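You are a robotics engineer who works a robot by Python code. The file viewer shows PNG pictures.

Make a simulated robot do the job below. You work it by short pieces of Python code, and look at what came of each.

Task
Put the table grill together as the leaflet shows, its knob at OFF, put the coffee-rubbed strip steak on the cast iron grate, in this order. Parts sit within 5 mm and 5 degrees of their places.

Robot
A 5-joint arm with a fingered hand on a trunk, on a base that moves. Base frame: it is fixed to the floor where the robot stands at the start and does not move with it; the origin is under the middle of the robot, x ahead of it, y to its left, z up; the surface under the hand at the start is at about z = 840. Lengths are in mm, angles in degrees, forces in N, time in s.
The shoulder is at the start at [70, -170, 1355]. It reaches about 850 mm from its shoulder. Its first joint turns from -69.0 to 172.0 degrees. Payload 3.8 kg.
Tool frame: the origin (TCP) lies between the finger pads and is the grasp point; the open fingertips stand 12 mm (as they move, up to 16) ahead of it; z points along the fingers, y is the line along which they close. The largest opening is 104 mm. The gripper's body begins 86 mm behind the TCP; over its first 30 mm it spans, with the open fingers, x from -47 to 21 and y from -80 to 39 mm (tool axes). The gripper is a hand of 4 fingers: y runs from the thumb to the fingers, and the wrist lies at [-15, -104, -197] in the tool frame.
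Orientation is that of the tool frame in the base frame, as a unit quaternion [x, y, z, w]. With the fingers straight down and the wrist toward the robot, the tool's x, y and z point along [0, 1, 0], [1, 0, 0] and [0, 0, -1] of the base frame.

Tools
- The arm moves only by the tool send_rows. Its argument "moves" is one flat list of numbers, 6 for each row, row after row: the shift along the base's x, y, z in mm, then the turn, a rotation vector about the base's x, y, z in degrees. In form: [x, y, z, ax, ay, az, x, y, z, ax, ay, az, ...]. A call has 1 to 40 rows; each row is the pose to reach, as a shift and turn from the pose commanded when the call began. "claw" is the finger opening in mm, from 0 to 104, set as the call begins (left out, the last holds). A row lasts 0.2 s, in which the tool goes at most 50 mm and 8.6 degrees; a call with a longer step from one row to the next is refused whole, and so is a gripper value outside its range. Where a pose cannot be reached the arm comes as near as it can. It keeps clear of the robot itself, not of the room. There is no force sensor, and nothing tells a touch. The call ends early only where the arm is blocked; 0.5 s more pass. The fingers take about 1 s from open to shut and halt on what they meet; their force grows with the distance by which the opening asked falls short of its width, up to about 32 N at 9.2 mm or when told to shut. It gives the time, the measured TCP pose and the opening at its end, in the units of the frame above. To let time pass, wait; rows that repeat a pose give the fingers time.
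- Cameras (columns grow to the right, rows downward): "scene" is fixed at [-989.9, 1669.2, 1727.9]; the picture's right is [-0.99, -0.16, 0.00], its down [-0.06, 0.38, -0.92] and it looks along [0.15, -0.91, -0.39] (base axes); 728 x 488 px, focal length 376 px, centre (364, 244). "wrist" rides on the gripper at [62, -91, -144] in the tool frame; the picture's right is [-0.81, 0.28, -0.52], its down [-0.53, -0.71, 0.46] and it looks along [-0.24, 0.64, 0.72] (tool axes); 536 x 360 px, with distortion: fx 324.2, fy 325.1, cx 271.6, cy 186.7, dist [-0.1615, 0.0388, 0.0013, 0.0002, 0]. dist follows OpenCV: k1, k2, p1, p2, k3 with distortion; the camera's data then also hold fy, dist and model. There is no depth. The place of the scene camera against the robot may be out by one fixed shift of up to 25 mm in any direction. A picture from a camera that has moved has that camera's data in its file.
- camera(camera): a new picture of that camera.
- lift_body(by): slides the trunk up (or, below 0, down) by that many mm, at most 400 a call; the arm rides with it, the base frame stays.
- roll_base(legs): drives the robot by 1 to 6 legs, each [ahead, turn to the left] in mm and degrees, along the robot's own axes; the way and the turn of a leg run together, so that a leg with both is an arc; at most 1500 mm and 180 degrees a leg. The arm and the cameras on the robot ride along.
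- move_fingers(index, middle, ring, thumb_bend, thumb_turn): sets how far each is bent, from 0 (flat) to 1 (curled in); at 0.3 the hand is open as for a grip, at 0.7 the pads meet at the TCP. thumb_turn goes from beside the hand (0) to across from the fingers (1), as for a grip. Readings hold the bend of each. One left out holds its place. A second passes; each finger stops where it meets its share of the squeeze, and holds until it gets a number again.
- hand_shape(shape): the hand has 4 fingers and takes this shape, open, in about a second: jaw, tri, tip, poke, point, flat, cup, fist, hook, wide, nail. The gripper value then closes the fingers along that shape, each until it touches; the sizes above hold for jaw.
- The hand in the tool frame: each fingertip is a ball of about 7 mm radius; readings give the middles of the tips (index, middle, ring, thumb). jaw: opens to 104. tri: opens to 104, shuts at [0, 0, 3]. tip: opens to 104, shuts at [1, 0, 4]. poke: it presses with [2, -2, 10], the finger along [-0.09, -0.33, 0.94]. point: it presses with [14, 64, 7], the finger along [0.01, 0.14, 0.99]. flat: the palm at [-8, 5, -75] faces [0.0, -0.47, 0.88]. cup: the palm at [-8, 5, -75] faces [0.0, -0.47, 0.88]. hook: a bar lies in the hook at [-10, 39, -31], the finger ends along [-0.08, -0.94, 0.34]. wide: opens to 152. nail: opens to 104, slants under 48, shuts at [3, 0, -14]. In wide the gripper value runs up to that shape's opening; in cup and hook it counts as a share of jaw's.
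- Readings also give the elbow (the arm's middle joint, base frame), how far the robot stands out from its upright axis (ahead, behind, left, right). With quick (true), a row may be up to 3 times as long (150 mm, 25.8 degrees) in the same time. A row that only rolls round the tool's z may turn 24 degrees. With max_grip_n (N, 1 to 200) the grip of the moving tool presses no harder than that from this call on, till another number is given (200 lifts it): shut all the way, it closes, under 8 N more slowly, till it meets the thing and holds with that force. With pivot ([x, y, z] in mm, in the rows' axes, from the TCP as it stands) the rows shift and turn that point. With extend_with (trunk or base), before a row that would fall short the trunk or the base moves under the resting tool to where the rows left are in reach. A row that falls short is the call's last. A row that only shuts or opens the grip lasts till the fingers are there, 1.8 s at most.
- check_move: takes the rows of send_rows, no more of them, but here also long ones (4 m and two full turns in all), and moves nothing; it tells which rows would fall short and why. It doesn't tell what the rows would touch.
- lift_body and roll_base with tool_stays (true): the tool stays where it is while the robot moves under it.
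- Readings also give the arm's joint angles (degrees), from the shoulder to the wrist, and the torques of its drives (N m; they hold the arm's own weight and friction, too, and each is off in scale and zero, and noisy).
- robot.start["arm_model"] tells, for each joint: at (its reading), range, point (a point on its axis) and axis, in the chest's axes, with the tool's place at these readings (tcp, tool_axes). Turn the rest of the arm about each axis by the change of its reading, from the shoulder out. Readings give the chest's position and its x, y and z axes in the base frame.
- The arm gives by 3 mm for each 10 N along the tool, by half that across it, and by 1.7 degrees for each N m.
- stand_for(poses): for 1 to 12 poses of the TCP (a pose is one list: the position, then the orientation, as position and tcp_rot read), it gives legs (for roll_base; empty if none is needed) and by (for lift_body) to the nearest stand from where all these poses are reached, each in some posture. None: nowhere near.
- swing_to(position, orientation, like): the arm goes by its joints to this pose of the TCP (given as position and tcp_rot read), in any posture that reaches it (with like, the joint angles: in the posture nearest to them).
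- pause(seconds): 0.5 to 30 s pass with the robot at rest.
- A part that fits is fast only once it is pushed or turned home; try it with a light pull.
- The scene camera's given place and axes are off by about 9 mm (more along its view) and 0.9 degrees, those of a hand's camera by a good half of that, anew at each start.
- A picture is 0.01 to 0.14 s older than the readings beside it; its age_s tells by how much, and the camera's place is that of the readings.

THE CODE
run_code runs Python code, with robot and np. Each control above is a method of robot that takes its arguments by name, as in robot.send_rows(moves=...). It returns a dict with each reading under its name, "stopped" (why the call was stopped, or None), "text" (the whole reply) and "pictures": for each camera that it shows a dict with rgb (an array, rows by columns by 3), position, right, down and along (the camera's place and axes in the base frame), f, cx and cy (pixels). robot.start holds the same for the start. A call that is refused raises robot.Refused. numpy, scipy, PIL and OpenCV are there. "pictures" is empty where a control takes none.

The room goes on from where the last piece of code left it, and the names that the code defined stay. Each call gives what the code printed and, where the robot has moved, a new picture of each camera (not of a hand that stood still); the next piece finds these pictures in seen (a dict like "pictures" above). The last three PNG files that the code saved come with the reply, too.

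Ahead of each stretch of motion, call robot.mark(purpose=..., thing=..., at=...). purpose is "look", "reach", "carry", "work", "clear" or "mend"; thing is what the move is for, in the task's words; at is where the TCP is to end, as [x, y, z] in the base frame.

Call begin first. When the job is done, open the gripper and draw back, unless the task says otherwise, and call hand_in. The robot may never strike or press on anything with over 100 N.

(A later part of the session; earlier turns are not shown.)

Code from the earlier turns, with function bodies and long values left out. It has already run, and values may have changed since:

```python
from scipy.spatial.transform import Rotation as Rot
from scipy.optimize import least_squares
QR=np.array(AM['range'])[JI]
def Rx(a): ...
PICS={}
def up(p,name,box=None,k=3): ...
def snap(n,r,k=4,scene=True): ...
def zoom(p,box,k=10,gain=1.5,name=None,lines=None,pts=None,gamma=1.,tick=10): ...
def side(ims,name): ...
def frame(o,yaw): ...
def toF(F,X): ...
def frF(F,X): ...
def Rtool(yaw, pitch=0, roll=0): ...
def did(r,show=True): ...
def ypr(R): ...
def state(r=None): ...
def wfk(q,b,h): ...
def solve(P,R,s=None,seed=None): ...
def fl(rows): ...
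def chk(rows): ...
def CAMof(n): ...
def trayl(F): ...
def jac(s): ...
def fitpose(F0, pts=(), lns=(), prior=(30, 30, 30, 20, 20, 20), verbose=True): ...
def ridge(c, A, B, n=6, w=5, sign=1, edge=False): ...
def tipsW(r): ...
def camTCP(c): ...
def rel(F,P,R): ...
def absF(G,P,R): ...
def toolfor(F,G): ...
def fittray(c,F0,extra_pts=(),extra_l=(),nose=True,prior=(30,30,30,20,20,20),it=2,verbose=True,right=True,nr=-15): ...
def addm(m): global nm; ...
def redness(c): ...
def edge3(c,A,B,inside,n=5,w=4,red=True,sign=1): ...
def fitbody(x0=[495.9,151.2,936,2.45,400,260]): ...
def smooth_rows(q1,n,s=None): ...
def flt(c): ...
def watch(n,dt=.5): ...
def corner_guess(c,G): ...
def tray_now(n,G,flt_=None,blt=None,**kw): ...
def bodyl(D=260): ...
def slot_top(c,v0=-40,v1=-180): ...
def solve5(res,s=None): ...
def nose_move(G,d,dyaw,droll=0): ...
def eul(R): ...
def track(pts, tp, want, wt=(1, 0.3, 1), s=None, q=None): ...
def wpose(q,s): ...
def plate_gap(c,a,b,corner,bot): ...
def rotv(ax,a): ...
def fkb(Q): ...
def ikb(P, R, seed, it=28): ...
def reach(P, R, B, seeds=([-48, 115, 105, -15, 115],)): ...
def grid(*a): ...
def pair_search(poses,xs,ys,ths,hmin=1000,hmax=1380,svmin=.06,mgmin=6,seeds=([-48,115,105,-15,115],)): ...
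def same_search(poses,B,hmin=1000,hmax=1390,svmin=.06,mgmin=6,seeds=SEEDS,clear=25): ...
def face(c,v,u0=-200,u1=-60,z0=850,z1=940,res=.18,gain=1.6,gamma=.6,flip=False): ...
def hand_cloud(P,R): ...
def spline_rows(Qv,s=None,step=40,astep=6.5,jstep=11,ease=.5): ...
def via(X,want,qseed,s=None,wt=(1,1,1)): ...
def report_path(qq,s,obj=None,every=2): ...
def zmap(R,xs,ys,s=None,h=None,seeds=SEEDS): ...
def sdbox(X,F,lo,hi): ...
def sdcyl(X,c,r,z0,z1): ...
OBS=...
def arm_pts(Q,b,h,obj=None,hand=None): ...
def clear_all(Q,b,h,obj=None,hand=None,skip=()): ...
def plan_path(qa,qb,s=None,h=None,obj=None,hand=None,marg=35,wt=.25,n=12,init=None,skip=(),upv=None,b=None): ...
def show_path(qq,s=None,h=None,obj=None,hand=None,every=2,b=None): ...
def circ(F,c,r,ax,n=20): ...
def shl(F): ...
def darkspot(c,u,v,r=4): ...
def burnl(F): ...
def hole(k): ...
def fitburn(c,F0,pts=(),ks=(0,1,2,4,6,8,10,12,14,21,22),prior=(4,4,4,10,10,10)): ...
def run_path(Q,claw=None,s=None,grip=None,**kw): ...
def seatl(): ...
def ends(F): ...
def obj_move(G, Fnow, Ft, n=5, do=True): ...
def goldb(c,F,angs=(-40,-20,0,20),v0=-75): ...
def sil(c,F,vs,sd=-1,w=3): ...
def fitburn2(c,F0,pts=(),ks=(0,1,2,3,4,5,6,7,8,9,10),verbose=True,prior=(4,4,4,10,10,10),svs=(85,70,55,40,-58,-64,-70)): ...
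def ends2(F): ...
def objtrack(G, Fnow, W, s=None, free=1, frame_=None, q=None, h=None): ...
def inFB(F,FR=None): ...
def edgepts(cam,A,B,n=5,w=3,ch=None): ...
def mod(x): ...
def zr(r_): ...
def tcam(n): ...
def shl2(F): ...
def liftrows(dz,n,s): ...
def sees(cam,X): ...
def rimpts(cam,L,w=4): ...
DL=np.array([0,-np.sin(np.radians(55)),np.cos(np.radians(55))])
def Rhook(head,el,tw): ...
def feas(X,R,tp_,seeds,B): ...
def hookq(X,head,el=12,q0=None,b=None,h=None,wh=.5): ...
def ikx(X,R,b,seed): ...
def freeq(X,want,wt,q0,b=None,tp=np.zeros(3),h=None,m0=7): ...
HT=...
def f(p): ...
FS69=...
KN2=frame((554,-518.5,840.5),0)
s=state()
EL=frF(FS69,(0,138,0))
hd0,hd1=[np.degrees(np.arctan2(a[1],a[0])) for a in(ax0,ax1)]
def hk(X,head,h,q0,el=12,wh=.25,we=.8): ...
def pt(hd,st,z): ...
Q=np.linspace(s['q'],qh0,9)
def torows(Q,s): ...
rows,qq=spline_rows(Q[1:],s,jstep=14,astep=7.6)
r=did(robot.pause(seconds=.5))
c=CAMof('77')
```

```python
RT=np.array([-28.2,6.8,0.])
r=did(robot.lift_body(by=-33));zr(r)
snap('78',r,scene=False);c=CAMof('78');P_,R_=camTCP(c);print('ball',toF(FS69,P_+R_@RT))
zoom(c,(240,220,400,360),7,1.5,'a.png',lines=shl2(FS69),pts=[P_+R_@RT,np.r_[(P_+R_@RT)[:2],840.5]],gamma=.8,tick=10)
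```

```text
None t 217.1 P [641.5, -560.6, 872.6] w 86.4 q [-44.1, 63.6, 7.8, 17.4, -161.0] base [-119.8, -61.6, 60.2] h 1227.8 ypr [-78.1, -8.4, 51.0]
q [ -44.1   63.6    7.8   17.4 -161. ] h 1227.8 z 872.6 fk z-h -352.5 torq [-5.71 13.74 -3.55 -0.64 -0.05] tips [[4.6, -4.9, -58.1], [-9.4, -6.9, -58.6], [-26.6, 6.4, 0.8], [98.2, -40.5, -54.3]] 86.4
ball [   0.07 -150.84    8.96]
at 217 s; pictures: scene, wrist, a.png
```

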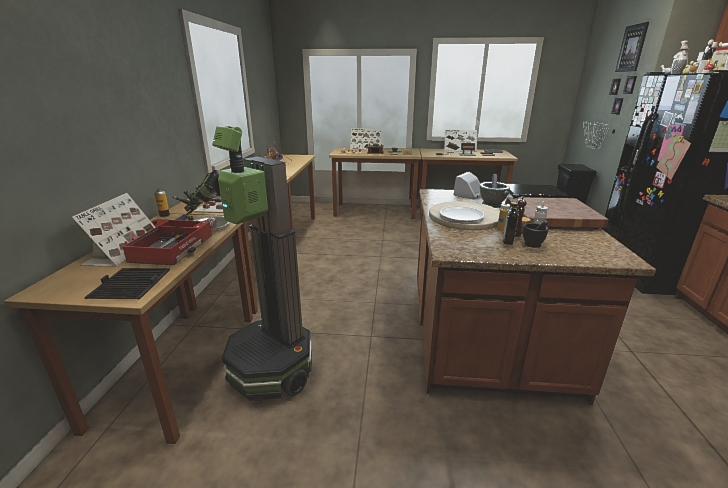

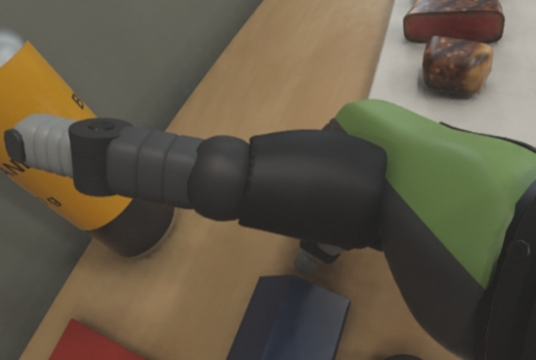

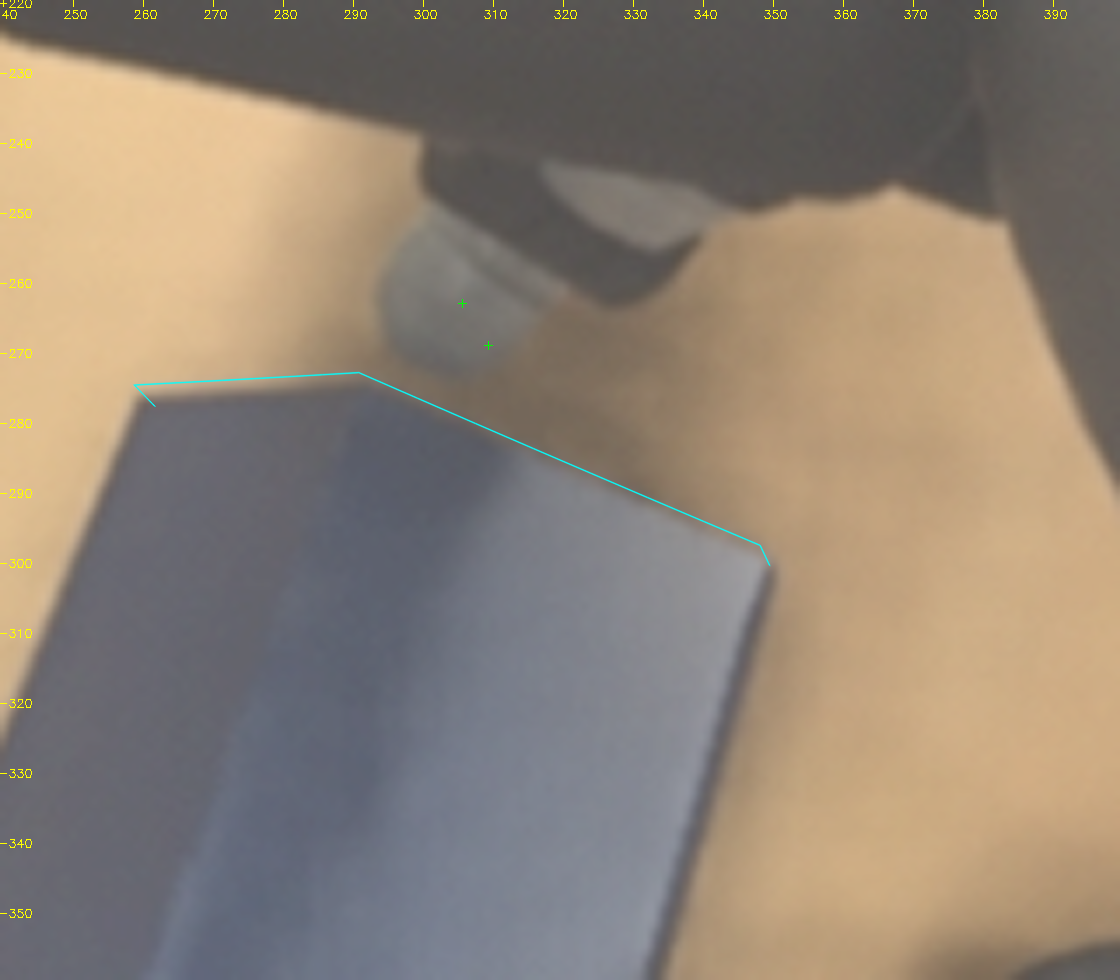

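```python
def hookpath(Xs,hds,Xnow):
    s=state();off=(s['p']+s['m']@RT)-Xnow;q=s['q'];Q=[];d0=s['m']@DL
    for X,hd in zip(Xs,hds):
        def f(q_):
            p,m=wfk(q_,s['b'],s['h']);d=m@DL;mg=np.minimum(q_-QR[:,0],QR[:,1]-q_)
            return np.r_[(p+m@RT-X-off)*5,(np.degrees(np.arctan2(d[1],d[0]))-hd)*.25,(np.degrees(np.arcsin(-d[2]))-12)*.8,np.maximum(0,np.array([5,5,6,5,5])-mg)*2,(q_-q)*.15]
        q=least_squares(f,q,bounds=(QR[:,0]+1,QR[:,1]-1)).x;Q.append(q);p,m=wfk(q,s['b'],s['h']);d=m@DL
        print(q,(p+m@RT-X-off).round(1),round(np.degrees(np.arctan2(d[1],d[0]))),round(np.degrees(np.arcsin(-d[2]))),ypr(m))
    return np.array(Q),s
Xn=P_+R_@RT
Qi,s=hookpath([frF(FS69,(.3,v,z)) for v,z in((-147,8.4),(-141,8),(-135,8),(-131,8),(-129.5,8))],[80,82,84,85,86],Xn)
rows=torows(Qi,s);chk(rows)
r=did(robot.send_rows(moves=fl(rows)));zr(r)
snap('79',r,scene=False);c=CAMof('79');P_,R_=camTCP(c);print('ball',toF(FS69,P_+R_@RT))
zoom(c,(240,200,400,360),6,1.5,'a.png',lines=shl2(FS69),pts=[P_+R_@RT],gamma=.8,tick=10)
```

```text
[ -44.54   63.7     7.99   18.61 -159.89] [-0.  0.  0.] 75 12 [-77.7, -9.8, 51.1]
[ -45.19   63.96    8.12   20.75 -160.65] [-0.  0.  0.] 77 12 [-75.8, -10.4, 50.0]
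[ -45.84   64.25    8.24   22.84 -161.53] [-0.  0.  0.] 80 12 [-73.9, -11.0, 49.0]
[ -46.15   64.43    8.26   24.2  -162.19] [-0.  0.  0.] 81 12 [-72.6, -11.3, 48.3]
[ -46.08   64.47    8.1    24.78 -162.68] [-0.  0.  0.] 82 12 [-72.0, -11.4, 48.1]
every row is in reach
None t 218.4 P [640.8, -537.0, 871.1] w 86.4 q [-46.1, 64.4, 8.2, 24.8, -162.9] base [-119.8, -61.6, 60.2] h 1228.3 ypr [-71.9, -11.5, 47.9]
q [ -46.1   64.4    8.2   24.8 -162.9] h 1228.3 z 871.1 fk z-h -355.4 torq [-5.88 14.27 -3.99 -0.4   0.02] tips [[4.6, -4.9, -58.1], [-9.4, -6.9, -58.6], [-26.6, 6.4, 0.8], [98.2, -40.5, -54.3]] 86.4
ball [  -0.19 -128.56    8.14]
at 218 s; pictures: scene, wrist, a.png
```

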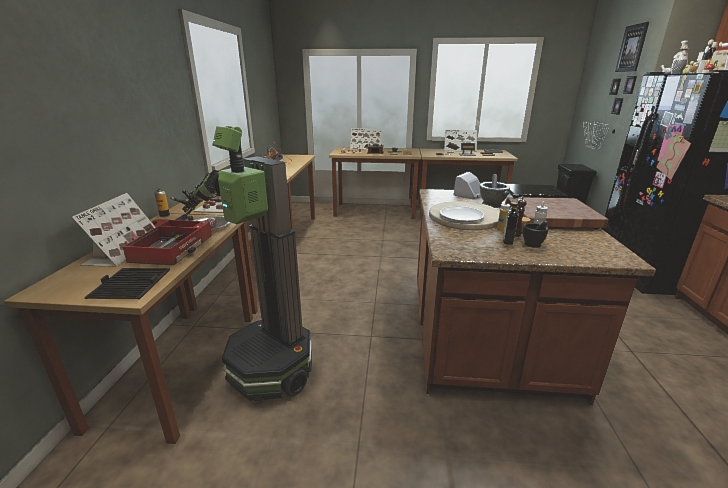

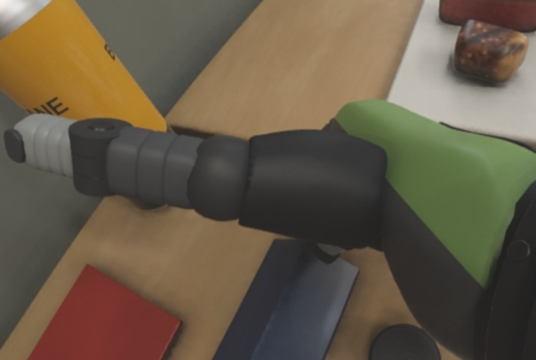

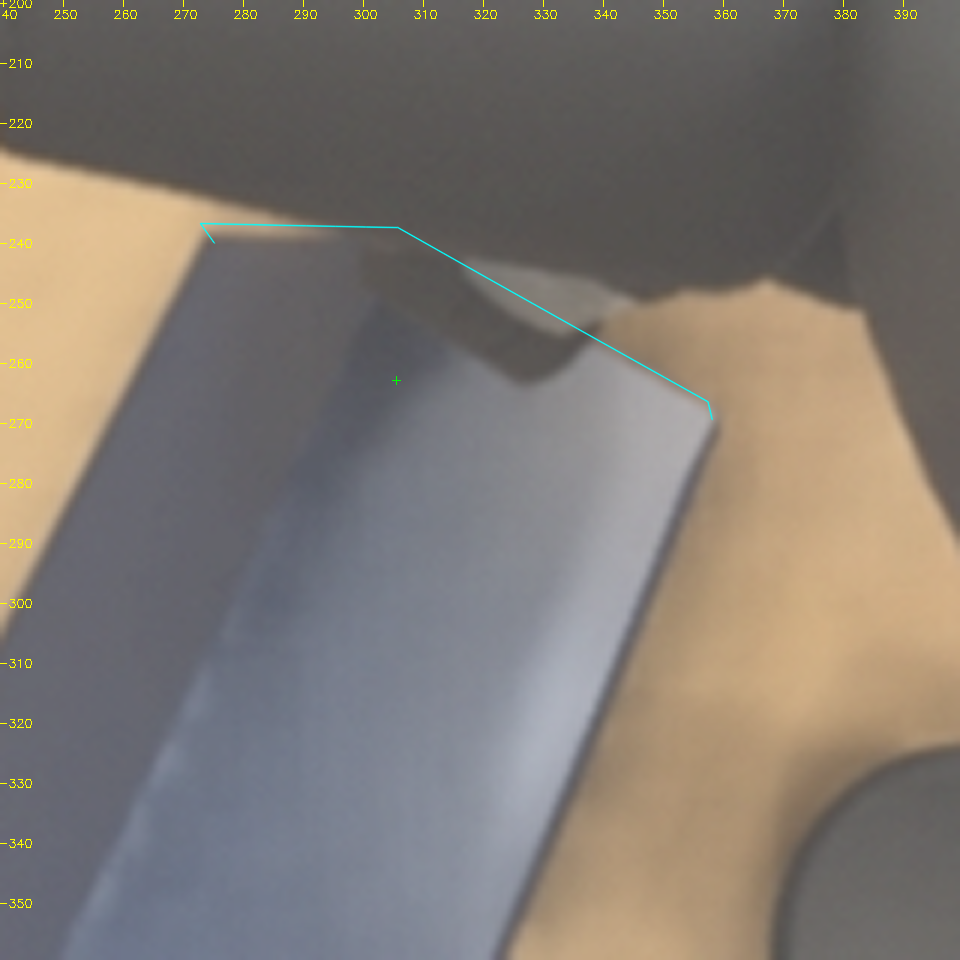

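```python
r=did(robot.lift_body(by=34));zr(r)
snap('80',r);c=CAMof('80');P_,R_=camTCP(c);print('ball',toF(FS69,P_+R_@RT))
def tilted(F,deg): 
    R=F[1]@Rx(-deg);return (frF(F,(0,138,0))-R@np.array([0,138,0]),R)
side([zoom(c,(220,200,440,360),5,1.5,lines=shl2(tilted(FS69,6.3))+[circ(KN2,(0,0,22),15.2,2)],pts=[P_+R_@RT],gamma=.8,tick=20)],'a.png')
up(PICS['80']['s'],'b.png',box=(150,170,230,235),k=12)
```

```text
None t 219.5 P [642.4, -536.6, 904.1] w 86.4 q [-46.1, 64.5, 7.8, 25.3, -162.8] base [-119.8, -61.6, 60.2] h 1258.3 ypr [-71.9, -11.5, 48.0]
q [ -46.1   64.5    7.8   25.3 -162.8] h 1258.3 z 904.1 fk z-h -353.2 torq [-6.85 14.56 -3.76 -0.63  0.05] tips [[4.6, -4.9, -58.1], [-9.4, -6.9, -58.6], [-28.2, 9.3, -0.6], [98.2, -40.5, -54.3]] 86.4
ball [   0.96 -128.47   41.24]
at 219 s; pictures: scene, wrist, a.png, b.png
```

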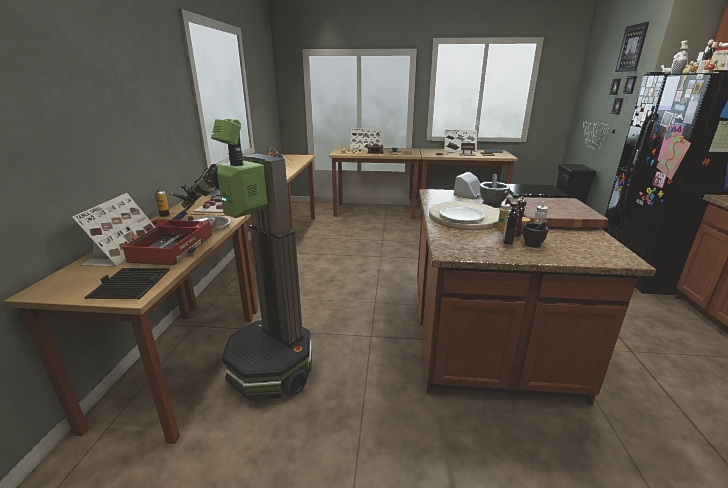

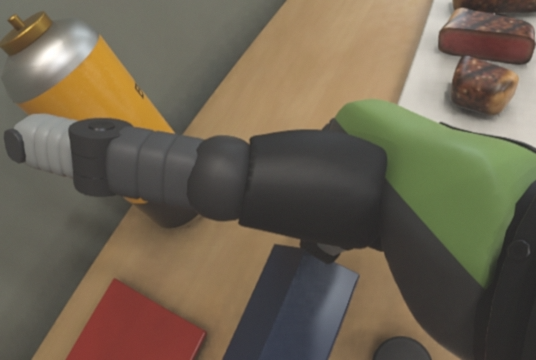

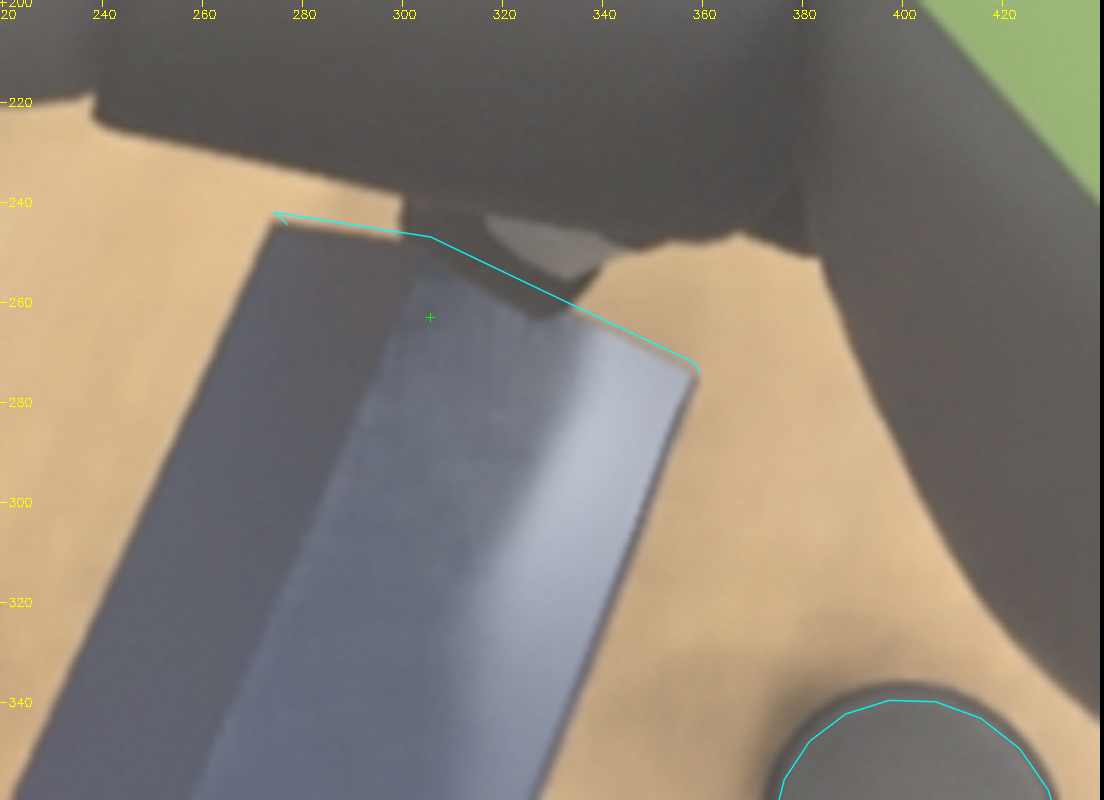

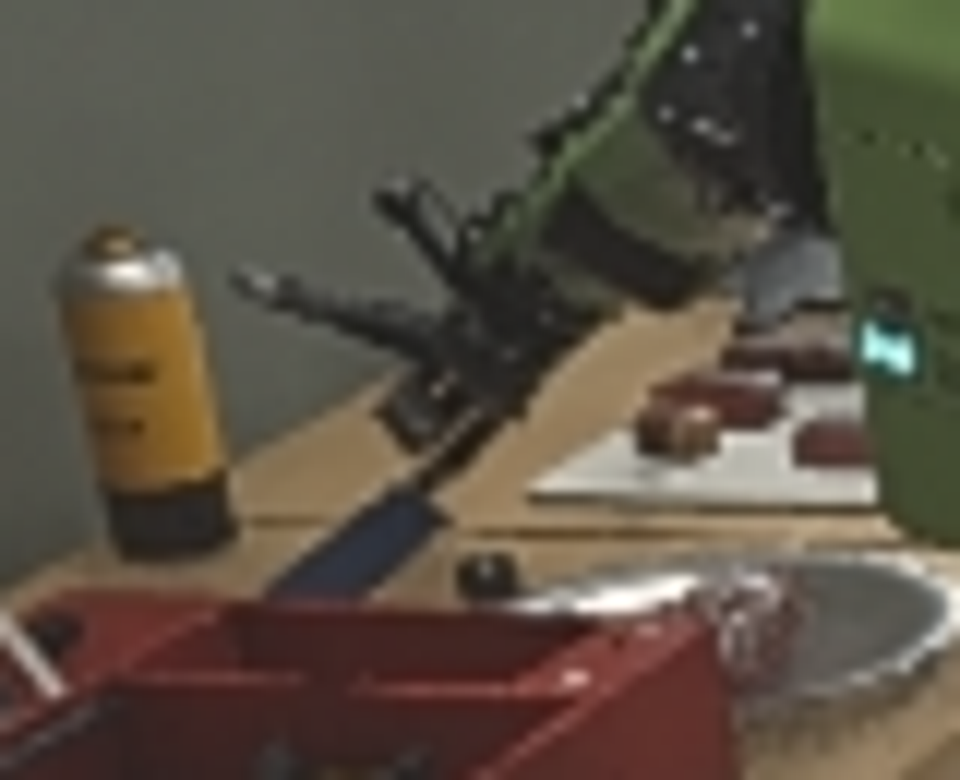

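```python
Xn=P_+R_@RT;st=np.linalg.norm((Xn-EL)[:2]);h0=np.degrees(np.arctan2(*(EL-Xn)[1::-1]));print(st,h0)
T=[.04,.16,.34,.54,.73,.88,.97,1]
Qi,s=hookpath([pt(h0+(hd1-h0)*t,st-2*min(1,t*3),Xn[2]+.5) for t in T],[82+6*t for t in T],Xn)
rows=torows(Qi,s);chk(rows)
r=did(robot.send_rows(moves=fl(rows)));zr(r)
snap('81',r);c=CAMof('81');P_,R_=camTCP(c);Xn=P_+R_@RT
FS1=frame((0,0,0),hd1-90);FS1=(np.r_[EL[:2],840.5]-FS1[1]@np.array([0,138,0]),FS1[1]);print('ball',toF(FS1,Xn),'knob',toF(FS1,KN2[0]))
side([zoom(c,(220,200,440,360),5,1.5,lines=shl2(tilted(FS1,6.3))+[circ(KN2,(0,0,22),15.2,2)],pts=[Xn],gamma=.8,tick=20)],'a.png')
up(PICS['81']['s'],'b.png',box=(150,170,230,235),k=12)
```

```text
266.46481254430165 93.79169961076835
[ -47.15   64.57    7.99   26.44 -162.16] [ 0. -0. -0.] 83 12 [-71.5, -12.1, 47.4]
[ -49.29   64.6     8.13   29.6  -162.16] [ 0. -0. -0.] 85 12 [-69.9, -13.3, 45.3]
[ -52.85   64.79    8.97   33.69 -162.03] [ 0. -0. -0.] 89 11 [-67.9, -15.1, 42.1]
[ -57.56   65.25   10.99   37.06 -161.18] [ 0. -0. -0.] 92 11 [-66.5, -17.0, 38.1]
[ -61.04   65.57   12.3    40.36 -161.33] [ 0. -0. -0.] 96 11 [-65.0, -18.9, 34.6]
[ -61.1    65.12   11.04   44.18 -164.07] [ 0. -0. -0.] 99 10 [-62.5, -20.1, 33.1]
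[ -61.09   64.85   10.31   46.42 -166.03] [ 0. -0. -0.] 101 9 [-60.7, -20.7, 32.3]
[ -61.07   64.77   10.07   47.16 -166.79] [ 0. -0. -0.] 102 9 [-60.0, -20.9, 32.0]
every row is in reach
None t 221.6 P [568.9, -525.4, 900.5] w 86.4 q [-60.9, 64.5, 10.8, 46.2, -167.1] base [-119.8, -61.6, 60.2] h 1262.8 ypr [-60.2, -20.7, 31.8]
q [ -60.9   64.5   10.8   46.2 -167.1] h 1262.8 z 900.5 fk z-h -363.2 torq [-7.98 10.58 -4.6  -0.24  0.02] tips [[4.6, -4.9, -58.1], [-9.4, -6.9, -58.6], [-25.4, 15.0, -0.3], [98.2, -40.5, -54.3]] 86.4
ball [  -1.15 -127.22   43.16] knob [  -0.   -106.67    0.  ]
at 222 s; pictures: scene, wrist, a.png, b.png
```

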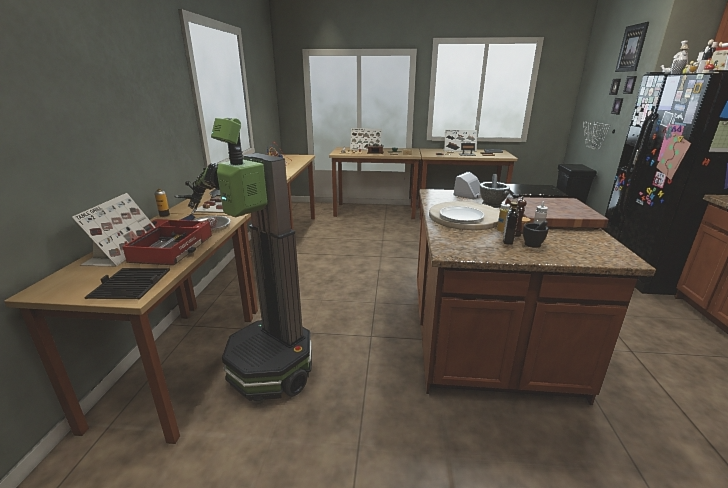

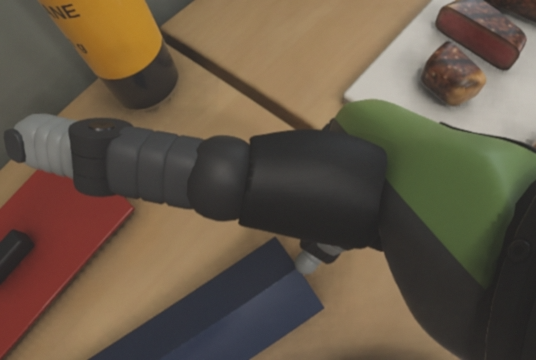

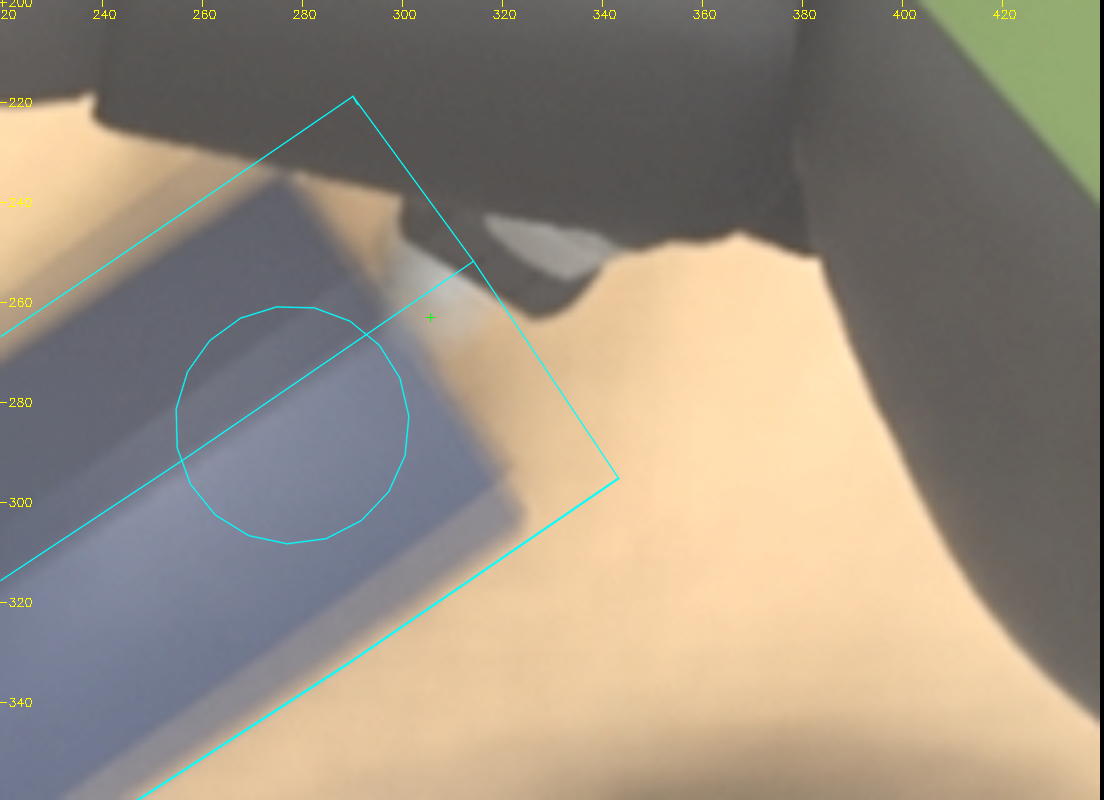

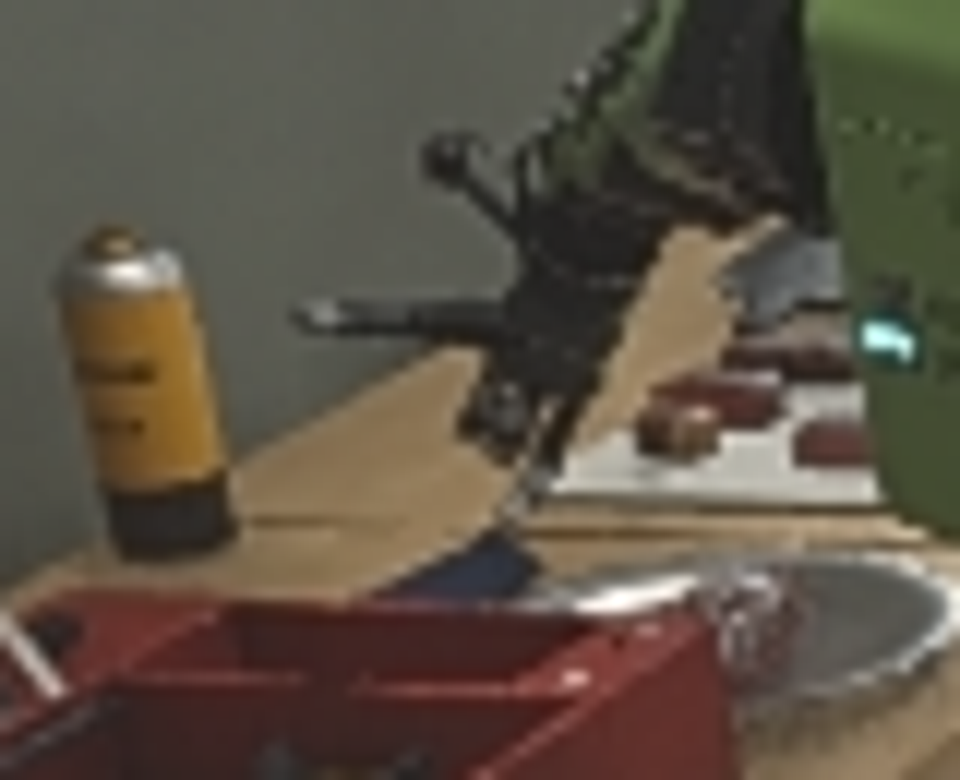

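```python
snap('82',r);c=CAMof('82')
side([zoom(c,(80,180,400,360),4,1.5,lines=shl2(tilted(FS1,3.0))+[circ(KN2,(0,0,22),15.2,2)],gamma=.8,tick=20)],'a.png')
up(PICS['82']['s'],'b.png',box=(150,170,230,235),k=12)
```

```text
at 222 s; pictures: a.png, b.png
```

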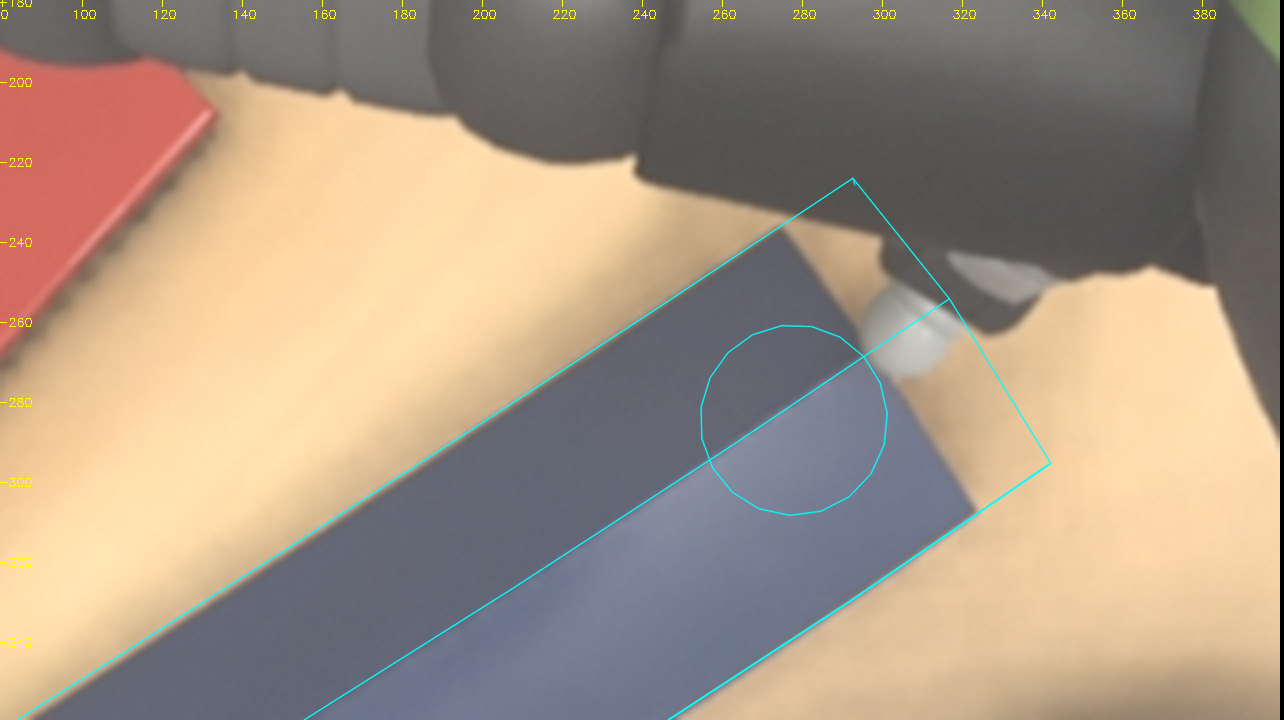

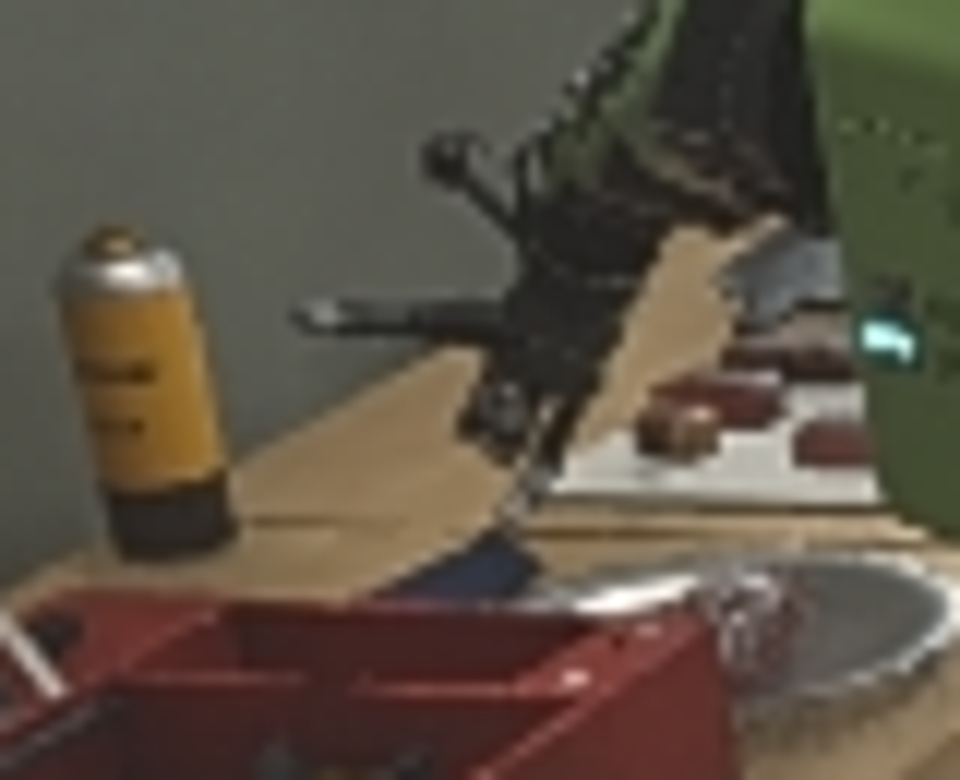

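```python
FS82=(FS1[0]+FS1[1][:,1]*14.5,FS1[1]);FS82t=tilted(FS82,3.0);print(FS82t[0])
s=state();Rg=Rtool(hd1-90,1.3,-3);Pg=frF(FS82,(0,0,0));Pg[2]=853
xs,e=solve(Pg,Rg,s,seed=np.r_[-57,67,43,7,126,1338]);print(xs,e)
H3=xs[5]+62
Q=np.linspace(s['q'],xs[:5],11);Q[:,:4]=s['q'][:4]+(xs[:4]-s['q'][:4])*np.array([0,0.02,.06,.12,.2,.3,.42,.56,.72,.87,1])[:,None]
show_path(Q,s,h=H3,hand=np.vstack([HT,[(0,66,10),(0,-68,10)]]),every=1)
rows,qq=spline_rows(Q[1:],s,jstep=14,astep=8.2,ease=.4);print(len(rows),np.linalg.norm(np.diff(rows[:,3:],axis=0),axis=1).max())
```

```text
[ 580.14 -399.99  847.72]
[ -63.94   70.79   53.58   -3.33  133.58 1339.69] 1.173728034096457e-11
0 [ -60.9   64.5   10.8   46.2 -167.1] [ 568.47 -526.42 1038.52] [-60.11 -20.73  31.96] {'table': 139, 'can': 147}
1 [ -60.96   64.63   11.66   45.21 -137.03] [ 585.75 -532.05 1046.03] [-81.88 -34.76  40.01] {'table': 134}
2 [ -61.08   64.88   13.37   43.23 -106.96] [ 599.2  -543.47 1048.24] [-106.15  -50.33   41.75] {'table': 124, 'can': 144}
3 [-61.26  65.25  15.93  40.26 -76.9 ] [ 606.05 -556.16 1043.51] [-141.54  -64.63   29.9 ] {'table': 112, 'can': 128}
4 [-61.51  65.76  19.36  36.29 -46.83] [ 605.61 -564.68 1031.35] [157.18 -69.92  -9.01] {'table': 97, 'can': 127}
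5 [-61.81  66.39  23.64  31.34 -16.76] [ 599.31 -563.95 1012.58] [104.76 -60.21 -39.08] {'table': 83, 'can': 139}
6 [-62.17  67.14  28.77  25.4   13.31] [ 590.12 -550.55  989.16] [ 75.13 -44.79 -45.25] {'table': 69, 'can': 148}
7 [-62.6   68.02  34.76  18.46  43.38] [ 581.45 -523.45  963.89] [ 52.96 -28.98 -41.59] {'table': 57, 'can': 146}
8 [-63.09  69.03  41.6   10.54  73.44] [ 576.03 -484.17  939.93] [ 32.26 -14.79 -32.72] {'table': 46}
9 [-63.54  69.97  48.02   3.11 103.51] [ 575.07 -441.15  922.66] [ 10.69  -3.97 -19.51] {'table': 40, 'body': 130}
10 [-63.94  70.79  53.58  -3.33 133.58] [ 579.67 -401.19  914.13] [-12.43   1.37  -2.85] {'table': 34, 'body': 122}
38 8.8883307198735
at 222 s; pictures: none, as the robot has not moved
```

```python
Rg=Rtool(hd1-90,1.4,-1);xs,e=solve(Pg,Rg,s,seed=xs);print(xs,e);H3=xs[5]+62
Q=np.linspace(s['q'],xs[:5],11);Q[:,:4]=s['q'][:4]+(xs[:4]-s['q'][:4])*np.array([0,0.02,.06,.12,.2,.3,.42,.56,.72,.87,1])[:,None]
for ast in (8.2,8.0,7.9,7.8,7.7):
    rows,qq=spline_rows(Q[1:],s,jstep=14,astep=ast,ease=.3);mx=np.linalg.norm(np.diff(rows[:,3:],axis=0),axis=1).max();print(ast,len(rows),mx)
    if mx<8.55: break
assert len(rows)<=40
robot.mark(purpose='reach',thing='heat shield',at=Pg.round().tolist())
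r=did(robot.lift_body(by=float(round(H3-s['h']))))
r=did(robot.hand_shape(shape='tri'))
r=run_path(Q,claw=70,jstep=14,astep=ast,ease=.3)
snap('83',r);c=CAMof('83')
zoom(c,(0,0,536,360),2.5,1.5,'a.png',lines=shl2(FS82t),pts=tipsW(r),gamma=.8,tick=20)
```

```text
[ -60.28   68.47   50.81   -0.72  130.81 1345.44] 2.296768850210802e-13
8.2 38 8.668406202691179
8.0 39 8.45435275412146
None t 224.3 P [568.2, -526.3, 1044.2] w 86.4 q [-61.0, 64.6, 10.2, 47.0, -167.0] base [-119.8, -61.6, 60.2] h 1405.4 ypr [-60.0, -21.0, 31.9]
None t 225.2 P [568.1, -526.3, 1044.5] w 94.1 q [-61.0, 64.7, 10.3, 46.8, -167.0] base [-119.8, -61.6, 60.2] h 1405.5 ypr [-60.1, -20.9, 31.9]
None t 233.6 P [580.1, -401.1, 911.2] w 70.6 q [-59.9, 68.1, 50.5, -0.6, 130.5] base [-119.8, -61.6, 60.2] h 1407.1 ypr [-12.6, 1.5, -0.7]
39 rows; joint miss [ 0.38 -0.37 -0.31  0.12 -0.31] tips [[8.0, 41.8, 3.8], [-9.4, 41.5, 4.4], [-24.7, -6.7, -54.6], [0.1, -43.7, 2.7]]
at 234 s; pictures: scene, wrist, a.png
```

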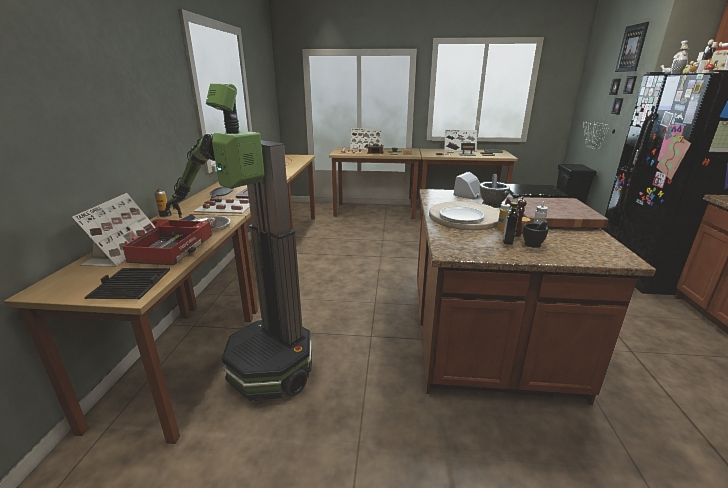

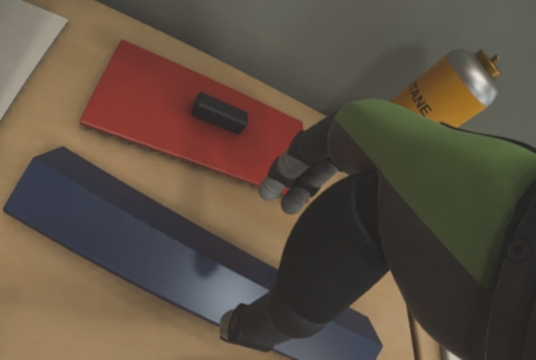

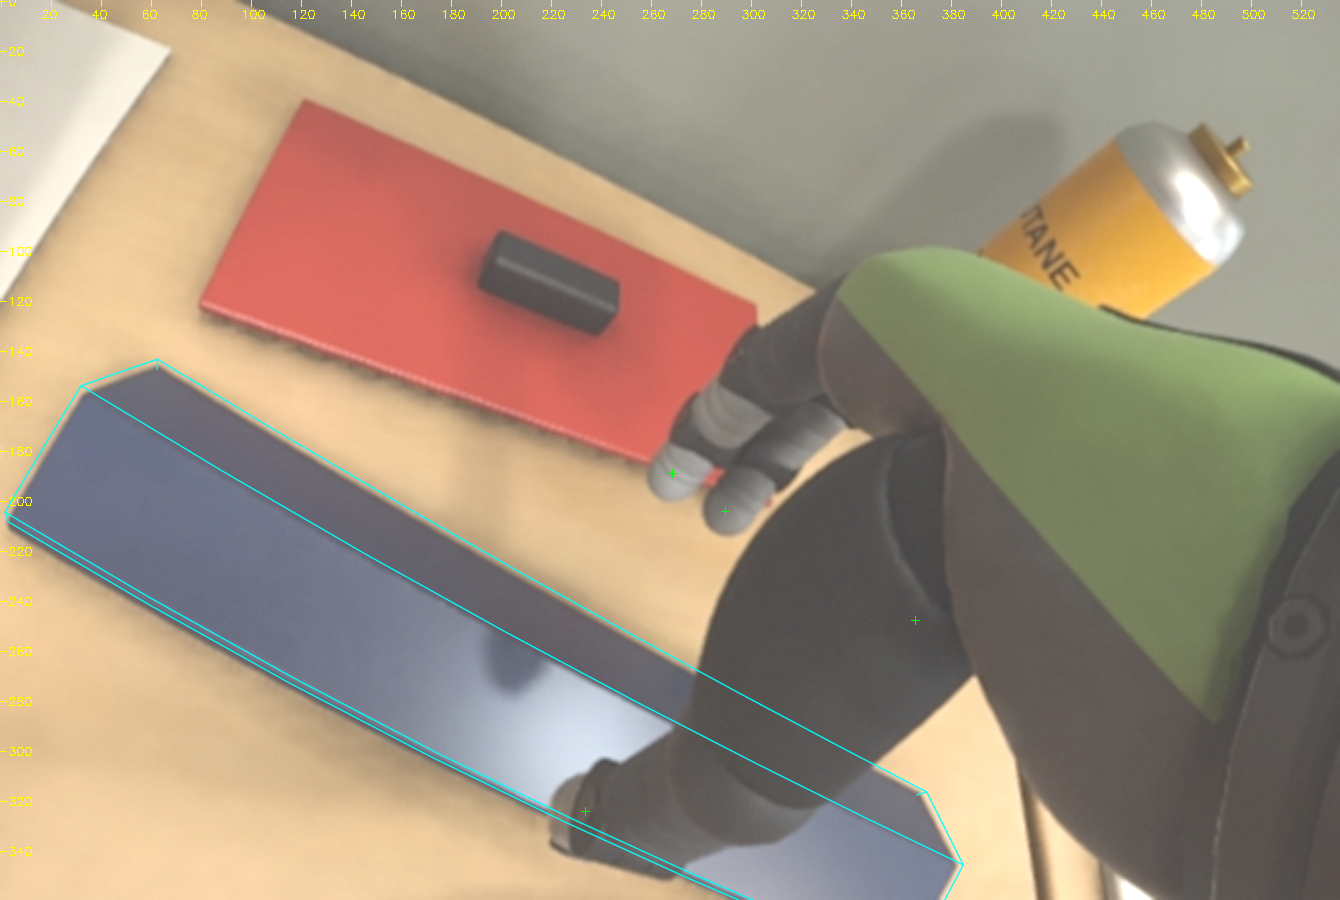

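```python
SHM=dict(LR=(0,137.5,24.6),LB=(28.7,137.5,5.1),LF=(-28.7,137.5,5.1),LF0=(-28.7,137.5,0),RR=(0,-137.5,24.6),RB=(28.7,-137.5,5.1),RF=(-28.7,-137.5,5.1))
def fitsh(c,F0,obs,lns=(),prior=(5,5,3,3,1,3),verbose=True): return fitpose(F0,[(c,SHM[k],u,v,.7) for k,u,v in obs],lns,prior=prior,verbose=verbose)
FS83=fitsh(c,FS82t,[('LR',33,157),('LB',62.6,146),('LF',2.8,206.8),('LF0',3.2,209.5),('RR',382.8,345.5),('RB',368,317.5)],prior=(5,5,2,2,.3,3))
print(toF(FS83,tipsW(r)[[0,1,3]]),frF(FS83,(0,137.5,0)),frF(FS83,(0,-137.5,0)))
```

```text
pose [ 579.75 -400.06  845.69] ypr [-12.5, -0.1, -3.2] res [-0.59 -0.69  0.31 -0.36 -0.38 -0.27  0.85  1.3  -0.31  0.78  0.34 -0.78] sd [0.4  0.65 0.62 0.56 0.29 0.27]
[[ 42.32   3.47  63.06]
 [ 42.02 -13.89  61.71]
 [-43.18  -4.28  61.45]] [ 609.54 -266.05  838.02] [ 549.95 -534.08  853.36]
at 234 s; pictures: none, as the robot has not moved
```

```python
r=did(robot.lift_body(by=-60));zr(r)
snap('84',r,scene=False);c=CAMof('84')
zoom(c,(0,40,460,360),2.8,1.5,'a.png',lines=shl2(FS83),pts=tipsW(r),gamma=.8,tick=20);print(toF(FS83,tipsW(r)[[0,1,3]]))
```

```text
None t 234.9 P [579.5, -400.9, 852.9] w 70.6 q [-60.3, 68.4, 50.6, -0.5, 130.9] base [-119.8, -61.6, 60.2] h 1345.6 ypr [-12.5, 1.4, -0.6]
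q [-60.3  68.4  50.6  -0.5 130.9] h 1345.6 z 852.9 fk z-h -493.1 torq [-3.81  8.52 -2.22 -0.44  0.02] tips [[8.0, 41.8, 3.8], [-9.4, 41.5, 4.4], [-24.7, -6.7, -54.6], [0.1, -43.7, 2.7]] 70.6
[[ 41.81   6.86   4.87]
 [ 41.53 -10.49   3.46]
 [-43.69  -1.02   3.26]]
at 235 s; pictures: scene, wrist, a.png
```

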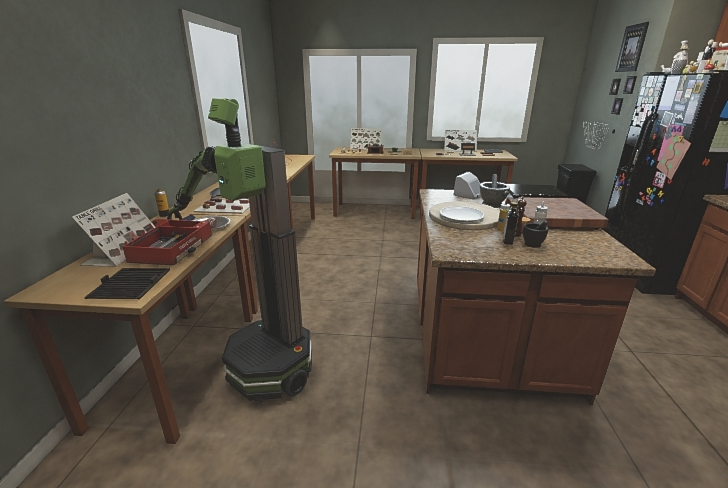

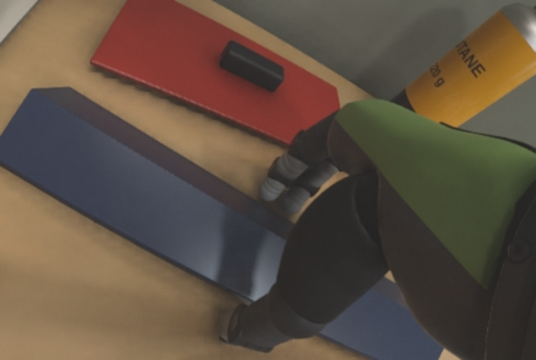

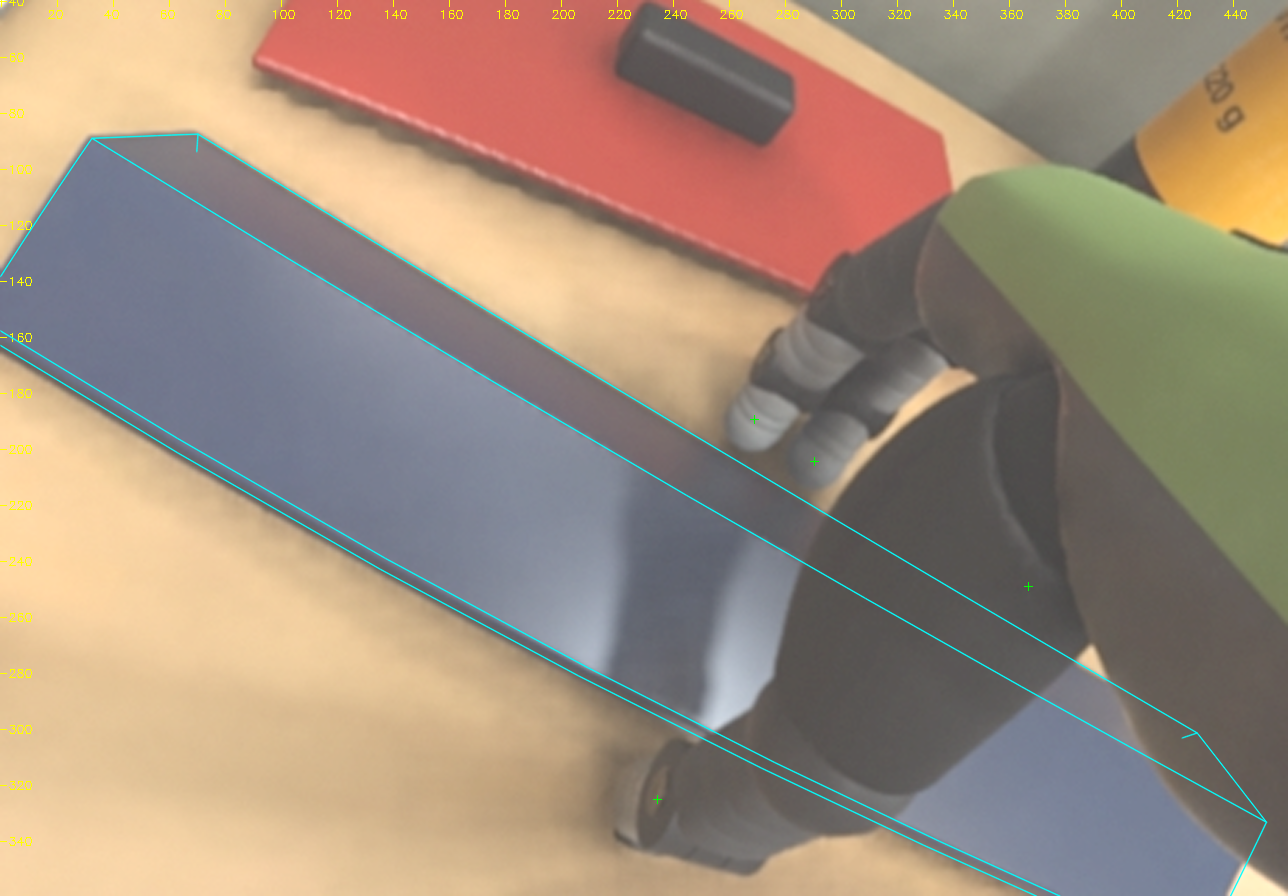

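```python
import inspect
from PIL import Image
import cv2
cw=robot.camera(camera='wrist');cs=robot.camera(camera='scene')
w=cw['pictures']['wrist']['rgb'];sc=cs['pictures']['scene']['rgb']
Image.fromarray(cv2.resize(w,None,fx=2,fy=2,interpolation=cv2.INTER_CUBIC)).save('w.png')
Image.fromarray(cv2.resize(sc,None,fx=2,fy=2,interpolation=cv2.INTER_CUBIC)).save('s.png')
print(cw['text'])
print(OBS.keys() if hasattr(OBS,'keys') else OBS)
print(QR)
```

```text
taken
dict_keys(['table', 'body', 'leaf', 'can', 'wall'])
[[ -66.  170.]
 [ -23.  147.]
 [   2.  144.]
 [-115.  115.]
 [-172.  172.]]
at 235 s; pictures: w.png, s.png
```

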